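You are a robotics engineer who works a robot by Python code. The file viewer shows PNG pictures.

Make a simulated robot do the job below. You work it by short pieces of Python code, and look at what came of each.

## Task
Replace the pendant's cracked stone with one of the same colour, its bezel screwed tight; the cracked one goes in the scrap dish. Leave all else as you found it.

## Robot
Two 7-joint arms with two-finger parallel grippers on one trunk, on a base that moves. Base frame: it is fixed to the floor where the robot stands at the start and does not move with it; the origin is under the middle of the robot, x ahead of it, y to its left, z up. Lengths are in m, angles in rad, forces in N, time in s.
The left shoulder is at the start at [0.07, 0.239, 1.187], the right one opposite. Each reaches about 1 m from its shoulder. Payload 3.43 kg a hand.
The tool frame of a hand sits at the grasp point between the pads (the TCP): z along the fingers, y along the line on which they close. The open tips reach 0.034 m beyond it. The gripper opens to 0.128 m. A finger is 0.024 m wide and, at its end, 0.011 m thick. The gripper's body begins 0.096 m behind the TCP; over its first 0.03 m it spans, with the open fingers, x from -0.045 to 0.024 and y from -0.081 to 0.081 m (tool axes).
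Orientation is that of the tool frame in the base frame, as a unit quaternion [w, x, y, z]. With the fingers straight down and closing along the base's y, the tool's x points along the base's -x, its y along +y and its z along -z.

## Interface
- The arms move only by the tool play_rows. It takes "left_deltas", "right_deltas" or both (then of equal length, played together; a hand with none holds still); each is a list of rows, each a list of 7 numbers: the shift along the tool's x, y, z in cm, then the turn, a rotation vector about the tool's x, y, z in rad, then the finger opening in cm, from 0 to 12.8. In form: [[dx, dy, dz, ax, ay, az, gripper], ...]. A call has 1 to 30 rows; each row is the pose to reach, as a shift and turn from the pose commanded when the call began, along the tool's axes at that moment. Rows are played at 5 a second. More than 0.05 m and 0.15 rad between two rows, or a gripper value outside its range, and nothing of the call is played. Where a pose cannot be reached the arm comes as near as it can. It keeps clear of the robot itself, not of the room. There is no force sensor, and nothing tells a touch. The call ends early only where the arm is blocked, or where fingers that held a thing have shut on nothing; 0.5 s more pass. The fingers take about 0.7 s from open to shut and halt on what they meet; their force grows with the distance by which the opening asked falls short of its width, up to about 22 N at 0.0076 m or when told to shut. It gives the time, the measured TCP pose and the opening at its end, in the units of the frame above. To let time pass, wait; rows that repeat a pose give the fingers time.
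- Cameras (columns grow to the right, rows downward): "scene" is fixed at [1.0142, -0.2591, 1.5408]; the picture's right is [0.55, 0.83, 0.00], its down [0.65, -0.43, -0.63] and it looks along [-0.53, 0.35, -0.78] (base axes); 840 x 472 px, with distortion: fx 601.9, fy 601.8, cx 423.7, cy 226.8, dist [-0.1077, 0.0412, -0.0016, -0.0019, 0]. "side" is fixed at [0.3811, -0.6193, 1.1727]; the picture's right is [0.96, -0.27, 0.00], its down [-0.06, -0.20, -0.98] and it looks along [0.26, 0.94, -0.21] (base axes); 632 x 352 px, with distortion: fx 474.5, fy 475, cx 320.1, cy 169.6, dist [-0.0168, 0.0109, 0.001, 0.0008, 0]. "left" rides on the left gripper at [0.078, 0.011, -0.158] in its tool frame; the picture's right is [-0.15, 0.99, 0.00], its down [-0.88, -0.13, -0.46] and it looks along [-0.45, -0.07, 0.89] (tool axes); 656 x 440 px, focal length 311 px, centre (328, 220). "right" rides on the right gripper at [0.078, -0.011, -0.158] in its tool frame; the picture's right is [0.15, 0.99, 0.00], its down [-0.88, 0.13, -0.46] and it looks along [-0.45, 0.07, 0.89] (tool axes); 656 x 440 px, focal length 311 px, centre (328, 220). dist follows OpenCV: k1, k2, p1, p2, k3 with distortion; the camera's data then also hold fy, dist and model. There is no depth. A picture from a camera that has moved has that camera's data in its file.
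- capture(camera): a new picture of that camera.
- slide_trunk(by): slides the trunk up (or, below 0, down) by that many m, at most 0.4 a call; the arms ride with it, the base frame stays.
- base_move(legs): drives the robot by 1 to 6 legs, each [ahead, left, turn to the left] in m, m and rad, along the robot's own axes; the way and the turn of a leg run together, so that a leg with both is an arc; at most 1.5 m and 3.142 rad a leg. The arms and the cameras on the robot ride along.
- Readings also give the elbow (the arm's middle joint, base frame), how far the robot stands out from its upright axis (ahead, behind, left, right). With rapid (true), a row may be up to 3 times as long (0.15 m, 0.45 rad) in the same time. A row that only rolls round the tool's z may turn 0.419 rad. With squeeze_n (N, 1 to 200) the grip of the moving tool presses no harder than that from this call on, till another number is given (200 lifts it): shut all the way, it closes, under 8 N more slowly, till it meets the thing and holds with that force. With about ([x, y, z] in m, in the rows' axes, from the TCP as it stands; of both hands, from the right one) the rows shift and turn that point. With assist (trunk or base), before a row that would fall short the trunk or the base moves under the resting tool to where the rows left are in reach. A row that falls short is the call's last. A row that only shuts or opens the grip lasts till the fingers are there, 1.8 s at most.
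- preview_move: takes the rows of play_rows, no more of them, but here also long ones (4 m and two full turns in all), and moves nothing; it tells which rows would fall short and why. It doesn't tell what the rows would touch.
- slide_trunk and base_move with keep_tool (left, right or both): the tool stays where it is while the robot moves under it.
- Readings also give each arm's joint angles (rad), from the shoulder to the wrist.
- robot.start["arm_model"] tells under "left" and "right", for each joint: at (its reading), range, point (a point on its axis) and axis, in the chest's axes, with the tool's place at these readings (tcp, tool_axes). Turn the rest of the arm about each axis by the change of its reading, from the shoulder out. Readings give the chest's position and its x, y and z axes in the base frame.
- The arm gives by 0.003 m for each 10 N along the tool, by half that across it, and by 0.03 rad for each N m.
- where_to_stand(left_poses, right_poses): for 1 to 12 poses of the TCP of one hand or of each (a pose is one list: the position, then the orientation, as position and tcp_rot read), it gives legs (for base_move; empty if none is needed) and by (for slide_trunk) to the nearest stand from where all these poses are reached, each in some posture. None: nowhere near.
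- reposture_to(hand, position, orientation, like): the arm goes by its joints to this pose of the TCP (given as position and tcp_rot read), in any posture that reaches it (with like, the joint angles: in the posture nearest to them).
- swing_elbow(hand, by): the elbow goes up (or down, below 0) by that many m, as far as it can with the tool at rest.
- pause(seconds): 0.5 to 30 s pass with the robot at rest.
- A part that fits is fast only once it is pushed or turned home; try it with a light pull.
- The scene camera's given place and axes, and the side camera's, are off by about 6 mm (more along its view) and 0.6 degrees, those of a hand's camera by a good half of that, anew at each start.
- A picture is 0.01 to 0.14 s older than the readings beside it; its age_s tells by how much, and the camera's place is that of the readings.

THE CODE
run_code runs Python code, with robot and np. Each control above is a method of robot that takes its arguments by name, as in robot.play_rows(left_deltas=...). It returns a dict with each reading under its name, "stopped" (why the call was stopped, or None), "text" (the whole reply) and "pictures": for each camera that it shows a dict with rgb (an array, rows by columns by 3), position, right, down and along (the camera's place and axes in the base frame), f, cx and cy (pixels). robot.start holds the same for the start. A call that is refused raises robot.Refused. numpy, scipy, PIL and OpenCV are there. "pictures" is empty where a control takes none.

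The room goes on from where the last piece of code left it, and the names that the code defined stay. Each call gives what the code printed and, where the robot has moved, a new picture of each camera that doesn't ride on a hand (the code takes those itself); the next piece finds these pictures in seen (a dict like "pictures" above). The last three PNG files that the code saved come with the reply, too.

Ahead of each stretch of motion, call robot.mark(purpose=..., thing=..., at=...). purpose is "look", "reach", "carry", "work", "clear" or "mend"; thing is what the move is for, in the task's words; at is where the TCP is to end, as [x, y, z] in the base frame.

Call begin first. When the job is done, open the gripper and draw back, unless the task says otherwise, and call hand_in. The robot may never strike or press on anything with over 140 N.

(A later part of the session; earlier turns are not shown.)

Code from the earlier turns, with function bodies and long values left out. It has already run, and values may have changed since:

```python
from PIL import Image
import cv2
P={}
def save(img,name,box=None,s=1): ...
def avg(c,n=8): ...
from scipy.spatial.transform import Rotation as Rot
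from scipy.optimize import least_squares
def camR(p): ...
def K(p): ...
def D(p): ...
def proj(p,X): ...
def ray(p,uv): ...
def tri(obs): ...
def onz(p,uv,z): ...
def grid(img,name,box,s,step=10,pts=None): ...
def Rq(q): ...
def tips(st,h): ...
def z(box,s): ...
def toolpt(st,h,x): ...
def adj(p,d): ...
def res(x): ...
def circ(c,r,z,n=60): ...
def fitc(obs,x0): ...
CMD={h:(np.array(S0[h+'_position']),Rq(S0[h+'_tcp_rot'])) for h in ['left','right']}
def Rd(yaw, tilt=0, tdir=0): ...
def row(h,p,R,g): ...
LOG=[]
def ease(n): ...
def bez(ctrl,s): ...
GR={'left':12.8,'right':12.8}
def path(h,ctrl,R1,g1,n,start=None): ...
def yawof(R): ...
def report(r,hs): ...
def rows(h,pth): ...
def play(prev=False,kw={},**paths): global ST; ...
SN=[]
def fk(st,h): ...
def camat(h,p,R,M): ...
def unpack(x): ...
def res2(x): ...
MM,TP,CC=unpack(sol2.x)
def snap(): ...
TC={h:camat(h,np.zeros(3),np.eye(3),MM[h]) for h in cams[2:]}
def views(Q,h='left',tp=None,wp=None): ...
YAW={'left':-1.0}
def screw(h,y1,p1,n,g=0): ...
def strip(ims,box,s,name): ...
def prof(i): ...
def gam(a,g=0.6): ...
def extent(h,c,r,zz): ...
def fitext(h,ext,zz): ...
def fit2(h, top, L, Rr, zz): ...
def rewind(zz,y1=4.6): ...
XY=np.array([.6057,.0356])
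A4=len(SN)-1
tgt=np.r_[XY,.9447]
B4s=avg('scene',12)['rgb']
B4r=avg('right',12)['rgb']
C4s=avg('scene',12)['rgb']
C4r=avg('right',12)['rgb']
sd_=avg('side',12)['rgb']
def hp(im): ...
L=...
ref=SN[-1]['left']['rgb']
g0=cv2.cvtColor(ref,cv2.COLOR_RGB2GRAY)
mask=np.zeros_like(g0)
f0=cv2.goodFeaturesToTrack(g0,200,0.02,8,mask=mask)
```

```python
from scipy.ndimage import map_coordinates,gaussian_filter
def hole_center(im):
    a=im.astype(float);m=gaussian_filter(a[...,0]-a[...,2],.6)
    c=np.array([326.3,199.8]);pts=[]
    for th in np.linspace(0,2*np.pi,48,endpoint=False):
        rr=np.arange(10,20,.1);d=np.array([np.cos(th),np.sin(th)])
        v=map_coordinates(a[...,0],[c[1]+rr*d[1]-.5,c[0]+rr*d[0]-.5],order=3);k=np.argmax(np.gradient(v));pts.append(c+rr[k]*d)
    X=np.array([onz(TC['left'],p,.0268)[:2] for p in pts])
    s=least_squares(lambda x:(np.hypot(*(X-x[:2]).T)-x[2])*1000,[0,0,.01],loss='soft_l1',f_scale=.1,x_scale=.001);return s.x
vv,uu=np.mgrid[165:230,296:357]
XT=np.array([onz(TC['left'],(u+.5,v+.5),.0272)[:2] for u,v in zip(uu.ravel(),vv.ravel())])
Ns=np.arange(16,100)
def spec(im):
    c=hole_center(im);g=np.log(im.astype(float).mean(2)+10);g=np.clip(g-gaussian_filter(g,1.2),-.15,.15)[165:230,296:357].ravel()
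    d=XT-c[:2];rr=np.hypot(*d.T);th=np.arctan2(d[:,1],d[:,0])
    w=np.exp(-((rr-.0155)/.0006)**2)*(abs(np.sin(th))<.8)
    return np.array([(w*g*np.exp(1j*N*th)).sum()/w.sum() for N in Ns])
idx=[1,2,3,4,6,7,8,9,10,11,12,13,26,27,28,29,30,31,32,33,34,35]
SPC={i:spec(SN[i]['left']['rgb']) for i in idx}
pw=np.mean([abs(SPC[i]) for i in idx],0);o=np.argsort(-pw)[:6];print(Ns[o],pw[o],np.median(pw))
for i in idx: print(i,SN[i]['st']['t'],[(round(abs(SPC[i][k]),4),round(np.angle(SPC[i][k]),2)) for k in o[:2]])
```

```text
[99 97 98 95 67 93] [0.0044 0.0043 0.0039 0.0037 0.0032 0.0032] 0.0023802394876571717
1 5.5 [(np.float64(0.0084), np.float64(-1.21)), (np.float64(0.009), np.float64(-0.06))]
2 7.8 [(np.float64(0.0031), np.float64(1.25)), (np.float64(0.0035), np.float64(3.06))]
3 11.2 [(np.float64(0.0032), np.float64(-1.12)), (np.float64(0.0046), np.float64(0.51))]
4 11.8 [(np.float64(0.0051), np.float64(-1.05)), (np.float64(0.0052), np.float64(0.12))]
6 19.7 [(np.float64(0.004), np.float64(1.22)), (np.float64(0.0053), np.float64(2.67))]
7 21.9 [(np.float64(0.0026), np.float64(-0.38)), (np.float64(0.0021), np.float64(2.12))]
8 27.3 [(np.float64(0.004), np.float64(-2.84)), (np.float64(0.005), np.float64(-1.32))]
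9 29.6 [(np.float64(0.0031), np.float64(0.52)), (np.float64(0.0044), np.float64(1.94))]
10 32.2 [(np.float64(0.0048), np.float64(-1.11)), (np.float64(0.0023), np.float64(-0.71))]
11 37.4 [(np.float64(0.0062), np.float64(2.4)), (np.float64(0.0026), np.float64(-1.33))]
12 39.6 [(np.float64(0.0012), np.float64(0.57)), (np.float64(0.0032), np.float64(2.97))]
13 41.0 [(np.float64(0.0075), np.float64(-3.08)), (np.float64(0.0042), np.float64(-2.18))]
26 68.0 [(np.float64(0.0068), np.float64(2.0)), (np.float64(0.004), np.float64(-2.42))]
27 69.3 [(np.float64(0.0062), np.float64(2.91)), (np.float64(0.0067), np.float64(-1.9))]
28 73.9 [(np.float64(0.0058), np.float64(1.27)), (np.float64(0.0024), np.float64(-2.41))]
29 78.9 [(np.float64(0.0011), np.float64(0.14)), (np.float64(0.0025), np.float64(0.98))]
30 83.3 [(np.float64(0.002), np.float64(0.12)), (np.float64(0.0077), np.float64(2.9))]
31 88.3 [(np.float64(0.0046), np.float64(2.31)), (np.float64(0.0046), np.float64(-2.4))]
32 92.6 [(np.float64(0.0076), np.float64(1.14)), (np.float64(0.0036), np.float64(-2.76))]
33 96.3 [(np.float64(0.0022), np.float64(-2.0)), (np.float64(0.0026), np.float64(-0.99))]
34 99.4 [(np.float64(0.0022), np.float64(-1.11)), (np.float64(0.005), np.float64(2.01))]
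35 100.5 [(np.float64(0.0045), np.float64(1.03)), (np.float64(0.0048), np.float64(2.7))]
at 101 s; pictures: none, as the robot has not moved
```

```python
t0=np.r_[XY,.9447]
robot.mark(purpose='work',thing="pendant's bezel",at=list(t0))
pl=[(t0,Rd(-1.0),4.2)]+[(t0,Rd(-1.0+1.7*s),4.2) for s in ease(6)]+[(t0,Rd(0.7),0)]+[(t0,Rd(0.7-1.7*s),0) for s in ease(9)]
r=play(left=pl,kw=dict(squeeze_n=200));YAW['left']=-1.0
Q=snap()
D4s=avg('scene',12)['rgb'];sd2=avg('side',12)['rgb']
for nm,im in (('start',SN[1]['side']['rgb']),('3rd',SN[A4-1]['side']['rgb']),('before',sd_),('now',sd2)):
    a=im[236:247,349:355].astype(float); Lm=a.mean((1,2)); w=np.clip(Lm[1:6]-55,0,None)
    print(nm,np.round(Lm),round((w*np.arange(237,242)).sum()/w.sum(),3))
for im in (SN[1]['scene']['rgb'],C4s,D4s): print(im[227:235,428:442].mean(2).astype(int),'\n')
def lag(s):
    g1=cv2.cvtColor(s['left']['rgb'],cv2.COLOR_RGB2GRAY);g1=np.clip(g1*(g0[mask>0].mean()/g1[mask>0].mean()),0,255).astype(np.uint8)
    f1,ok,e=cv2.calcOpticalFlowPyrLK(g0,g1,f0,None,winSize=(15,15),maxLevel=2)
    a=f0[ok.ravel()==1,0];b=f1[ok.ravel()==1,0]
    X=np.array([onz(TC['left'],u+.5,.085 if u[0]>235 else .75) for u in a])
    fn=lambda x:(proj(camat('left',x[:3],Rot.from_rotvec(x[3:]).as_matrix(),MM['left']),X)-b-.5).ravel()
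    return np.round(least_squares(fn,np.zeros(6),loss='soft_l1',f_scale=.2,x_scale=.001).x*1000,1)
print(lag(SN[-1]))
strip([SN[1]['left']['rgb'],SN[-2]['left']['rgb'],SN[-1]['left']['rgb']],(286,160,366,232),6,'a.png')
strip([gam(SN[1]['side']['rgb']),gam(sd_),gam(sd2)],(342,228,364,252),22,'b.png')
strip([SN[1]['scene']['rgb'],C4s,D4s],(418,206,452,240),14,'c.png')
```

```text
left t 105.2 pos [0.6049 0.0364 0.9468] err mm [-0.8  0.8  2.1] rot err [-0.001  0.003  0.004] yaw -0.996 w 0.0309 q [1.559, 0.346, -1.555, 1.665, -1.583, 1.581, -2.819]
stopped None chest [0.0053, -0.0019, 1.1855] [-0.0018, -0.0044, -0.0]
start [58. 50. 57. 94. 80. 51. 47. 47. 49. 61. 69.] 239.355
3rd [ 63.  54.  67. 103.  73.  46.  44.  43.  45.  55.  62.] 239.085
before [62. 53. 60. 97. 80. 47. 42. 42. 43. 54. 61.] 239.275
now [62. 54. 60. 97. 80. 48. 43. 43. 45. 55. 62.] 239.268
[[134 173 205 215 223 224 224 224 224 220 206 190 137  51]
 [ 73  85 125 157 179 182 180 180 179 163 126  69  50  31]
 [ 65  75  72  86  89  86  83  80  77  68  67  39  33  27]
 [ 68  74  72  72  67  64  61  55  50  45  44  35  36  31]
 [ 70  75  74  76  70  65  64  61  55  47  55  35  38  39]
 [ 96  97  83  77  70  67  64  63  56  59 184  58  52  48]
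 [ 57 104 113 111  99  93  89  88  80  71  86  51  51  46]
 [ 43  45  47  65  85  86  73  73  66  61  51  52  53  56]] 

[[121 179 199 210 222 223 223 224 223 221 212 185 134  45]
 [ 75  88 111 151 180 179 179 178 175 161 134  57  44  31]
 [ 62  73  66  84  87  83  83  79  84  69  64  34  27  25]
 [ 63  67  65  67  63  64  62  58  61  51  46  36  31  27]
 [ 66  67  68  70  65  66  65  62  59  54  49  39  33  33]
 [ 84  80  77  72  66  66  66  65  61  56  56  51  47  41]
 [ 56  92 105 103  93  92  91  90  85  81  71  55  45  44]
 [ 44  46  48  64  78  84  76  74  69  63  52  54  56  59]] 

[[125 176 198 209 221 222 223 223 223 220 212 185 133  45]
 [ 76  88 113 148 178 177 177 177 175 161 134  58  43  33]
 [ 66  76  71  85  87  86  88  81  86  67  62  32  26  25]
 [ 66  71  71  71  67  65  65  55  58  44  40  34  30  27]
 [ 69  73  74  74  67  64  61  57  54  48  44  37  33  33]
 [ 94  94  82  76  69  66  63  60  56  50  48  47  46  41]
 [ 58  99 109 108  96  92  88  87  79  73  64  52  45  45]
 [ 44  47  48  67  82  83  75  73  66  60  51  53  53  55]] 

[0.4 0.1 0.2 1.3 3.7 0.3]
at 105 s; pictures: scene, side, a.png, b.png, c.png
```

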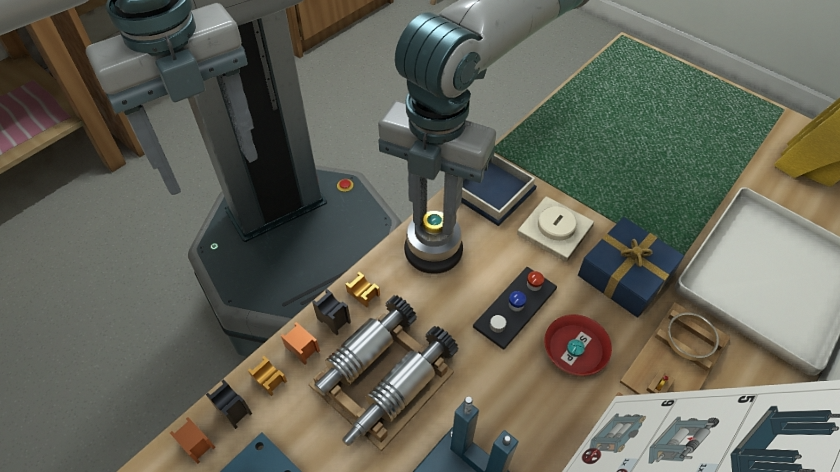

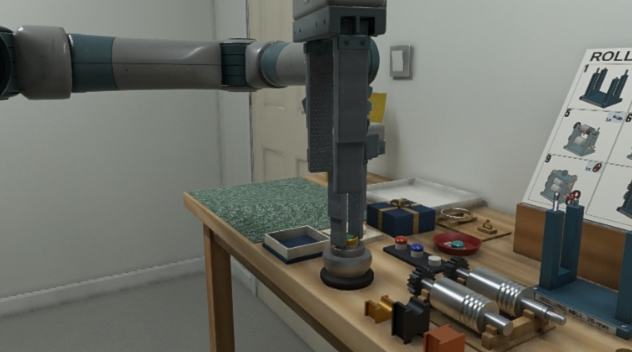

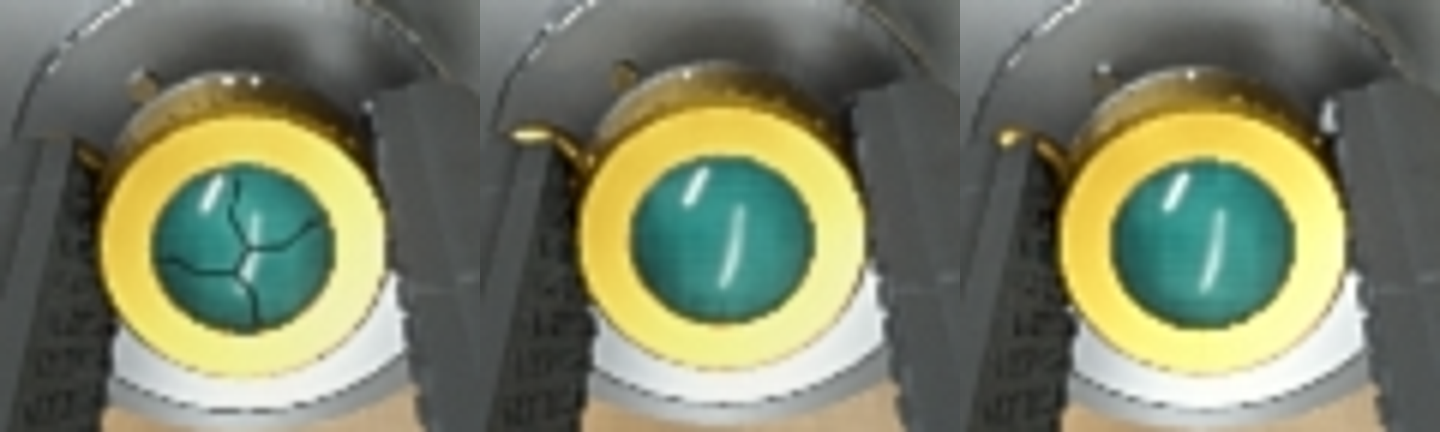

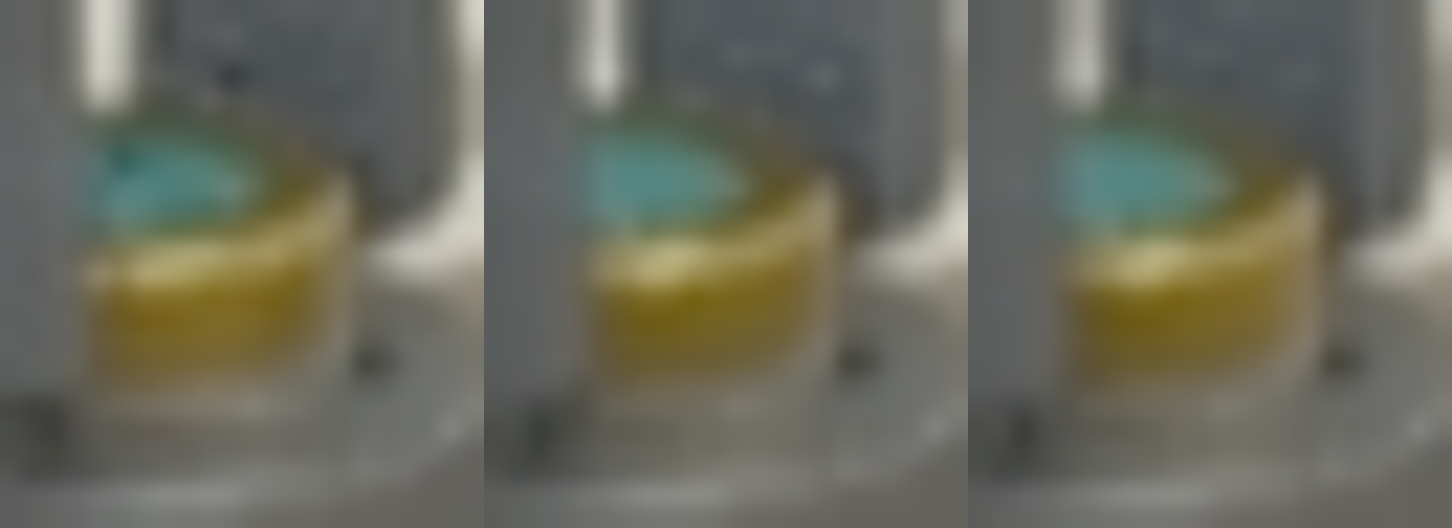

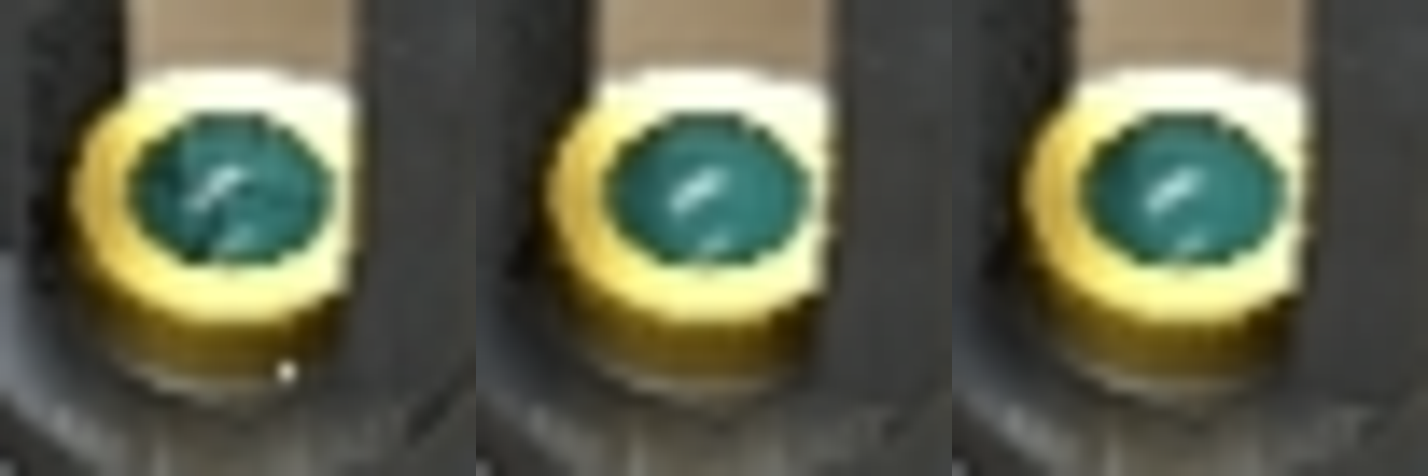

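```python
p=CMD['left'][0].copy();END=[.56,.22,1.06]
robot.mark(purpose='clear',thing="pendant's bezel",at=END)
GR['left']=5
pl=[(p,Rd(-1.0),5)]+path('left',[p+[0,0,.09],[.59,.09,1.06],END],Rd(0),9,12)
r=play(left=pl)
Q=snap()
F=avg('scene',6)['rgb'];Fs=avg('side',6)['rgb']
prof(P['side']['rgb']);prof(Fs)
strip([P['scene']['rgb'],F],(390,140,630,390),3,'a.png')
strip([gam(P['side']['rgb']),gam(Fs)],(325,222,370,260),16,'b.png')
d=np.abs(F.astype(float)*P['scene']['rgb'][250:].mean()/F[250:].mean()-P['scene']['rgb']).max(2)
Image.fromarray(np.clip(d*4,0,255).astype(np.uint8)).save('c.png')
```

```text
left t 109.0 pos [0.5589 0.2202 1.0608] err mm [-1.1  0.2  0.8] rot err [ 0.    -0.002  0.   ] yaw 0.000 w 0.0888 q [1.745, 0.77, -1.492, 1.927, -1.389, 1.71, -1.967]
stopped None chest [0.0054, 0.0007, 1.1862] [-0.0018, -0.0044, -0.0]
[184 194 193 192 184 167 119  68  82 111 118 115 110 114 104  61  52  52  53  61  68  56  64] 
 [ 24  25  26  26  25  25  23  10 -21 -54 -66 -44   8  59  82  80  72  64  53  36  20  10   5]
[183 194 194 194 185 167 120  74 100 131 133 126 114 112  94  59  52  52  53  61  68  56  65] 
 [ 25  25  26  25  25  26  23   6 -29 -65 -76 -51   3  54  78  78  71  64  53  36  20  10   6]
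at 109 s; pictures: scene, side, a.png, b.png, c.png
```

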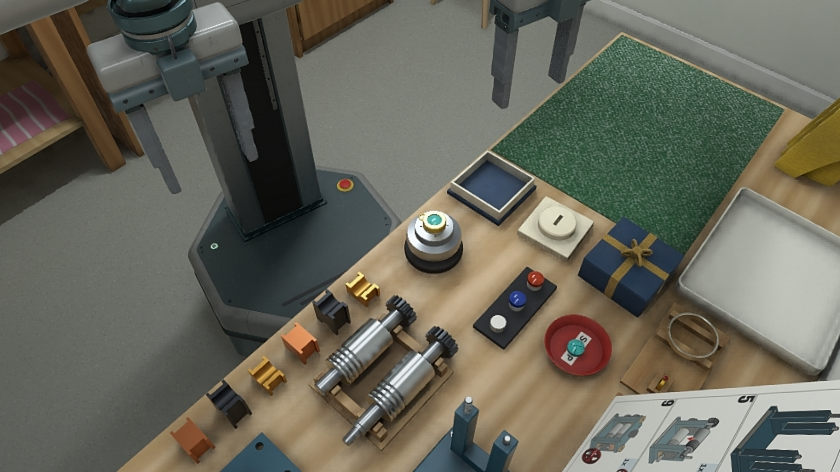

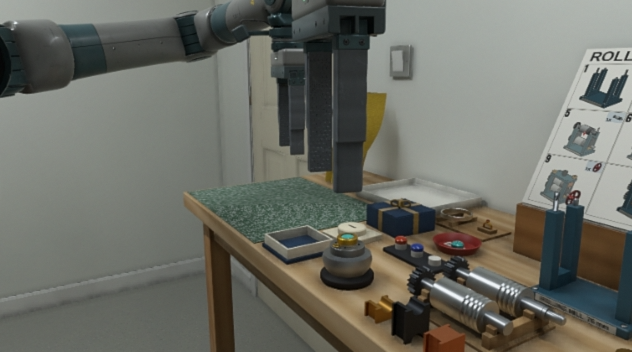

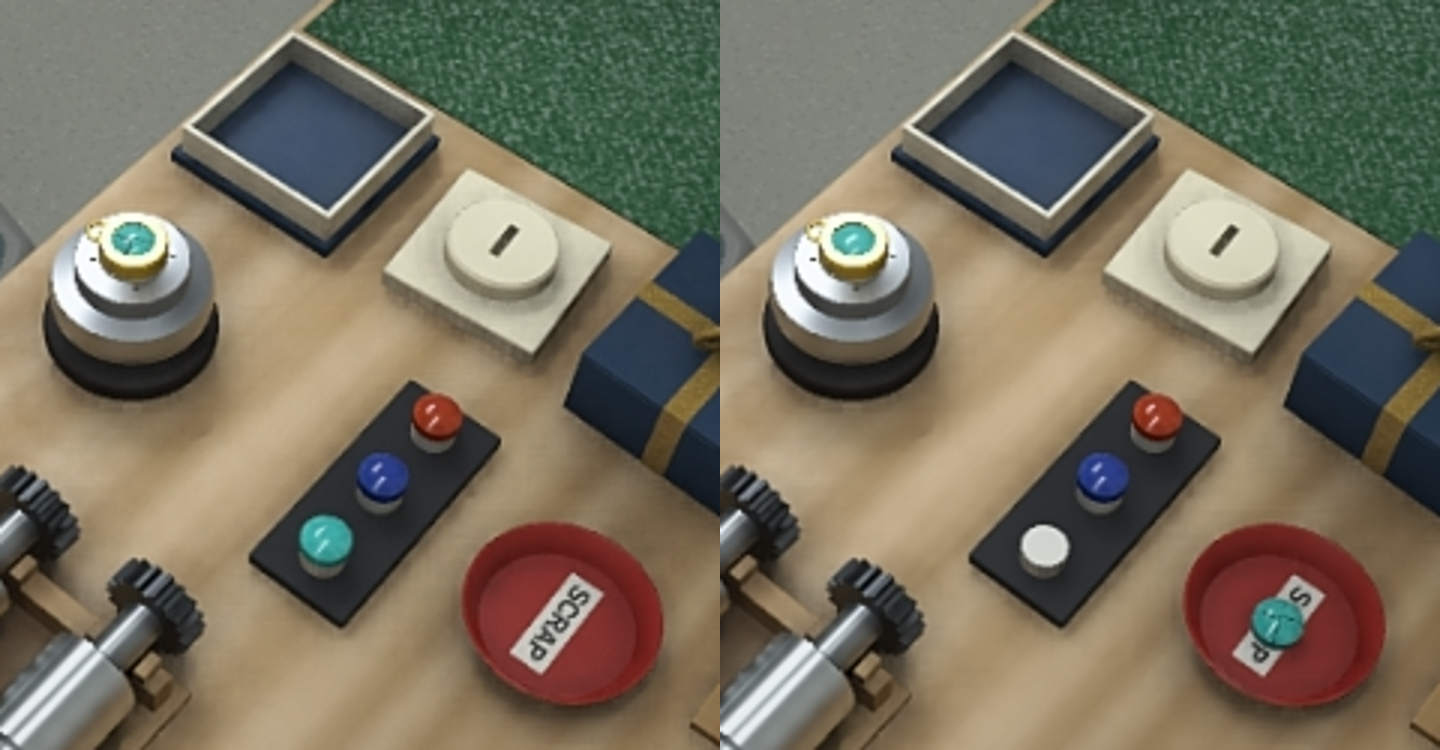

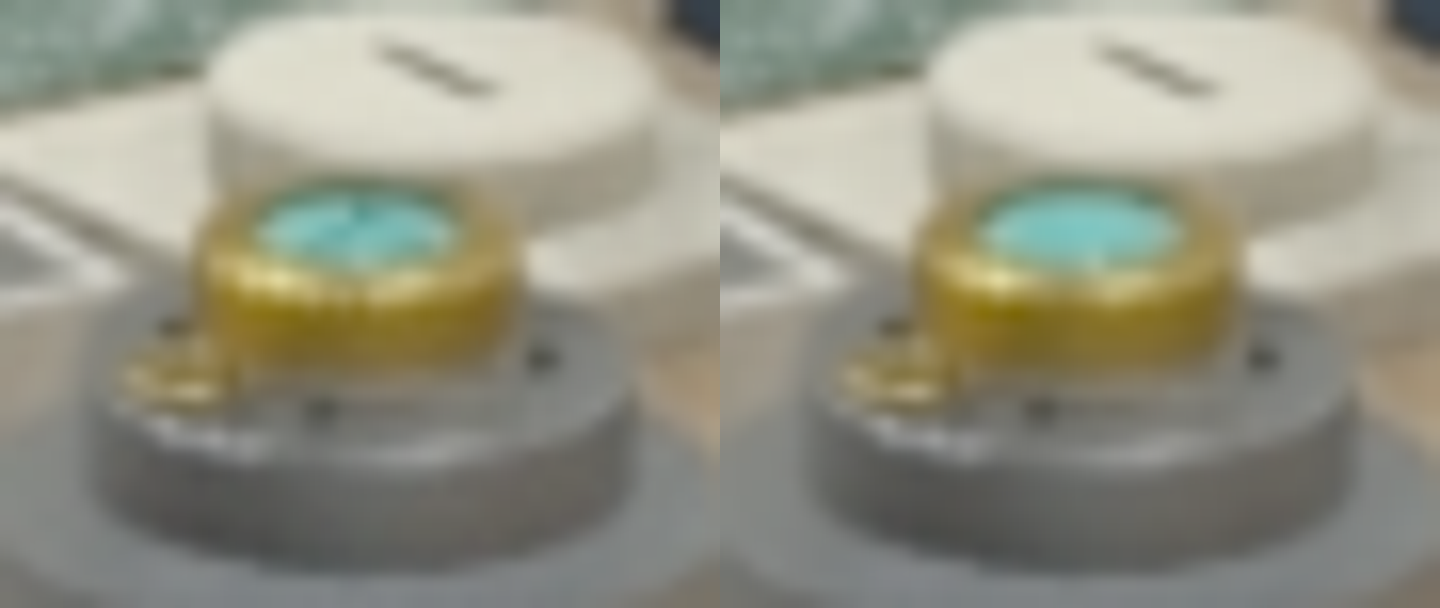

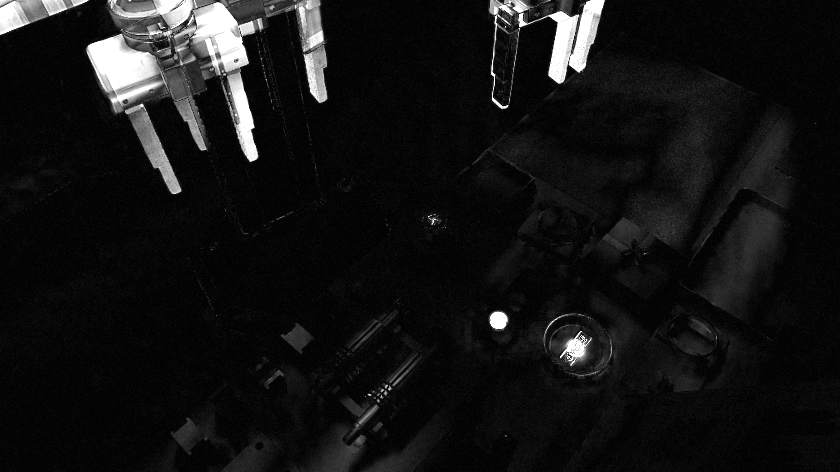

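Request:
hand_in()

```text
Handed in.
```

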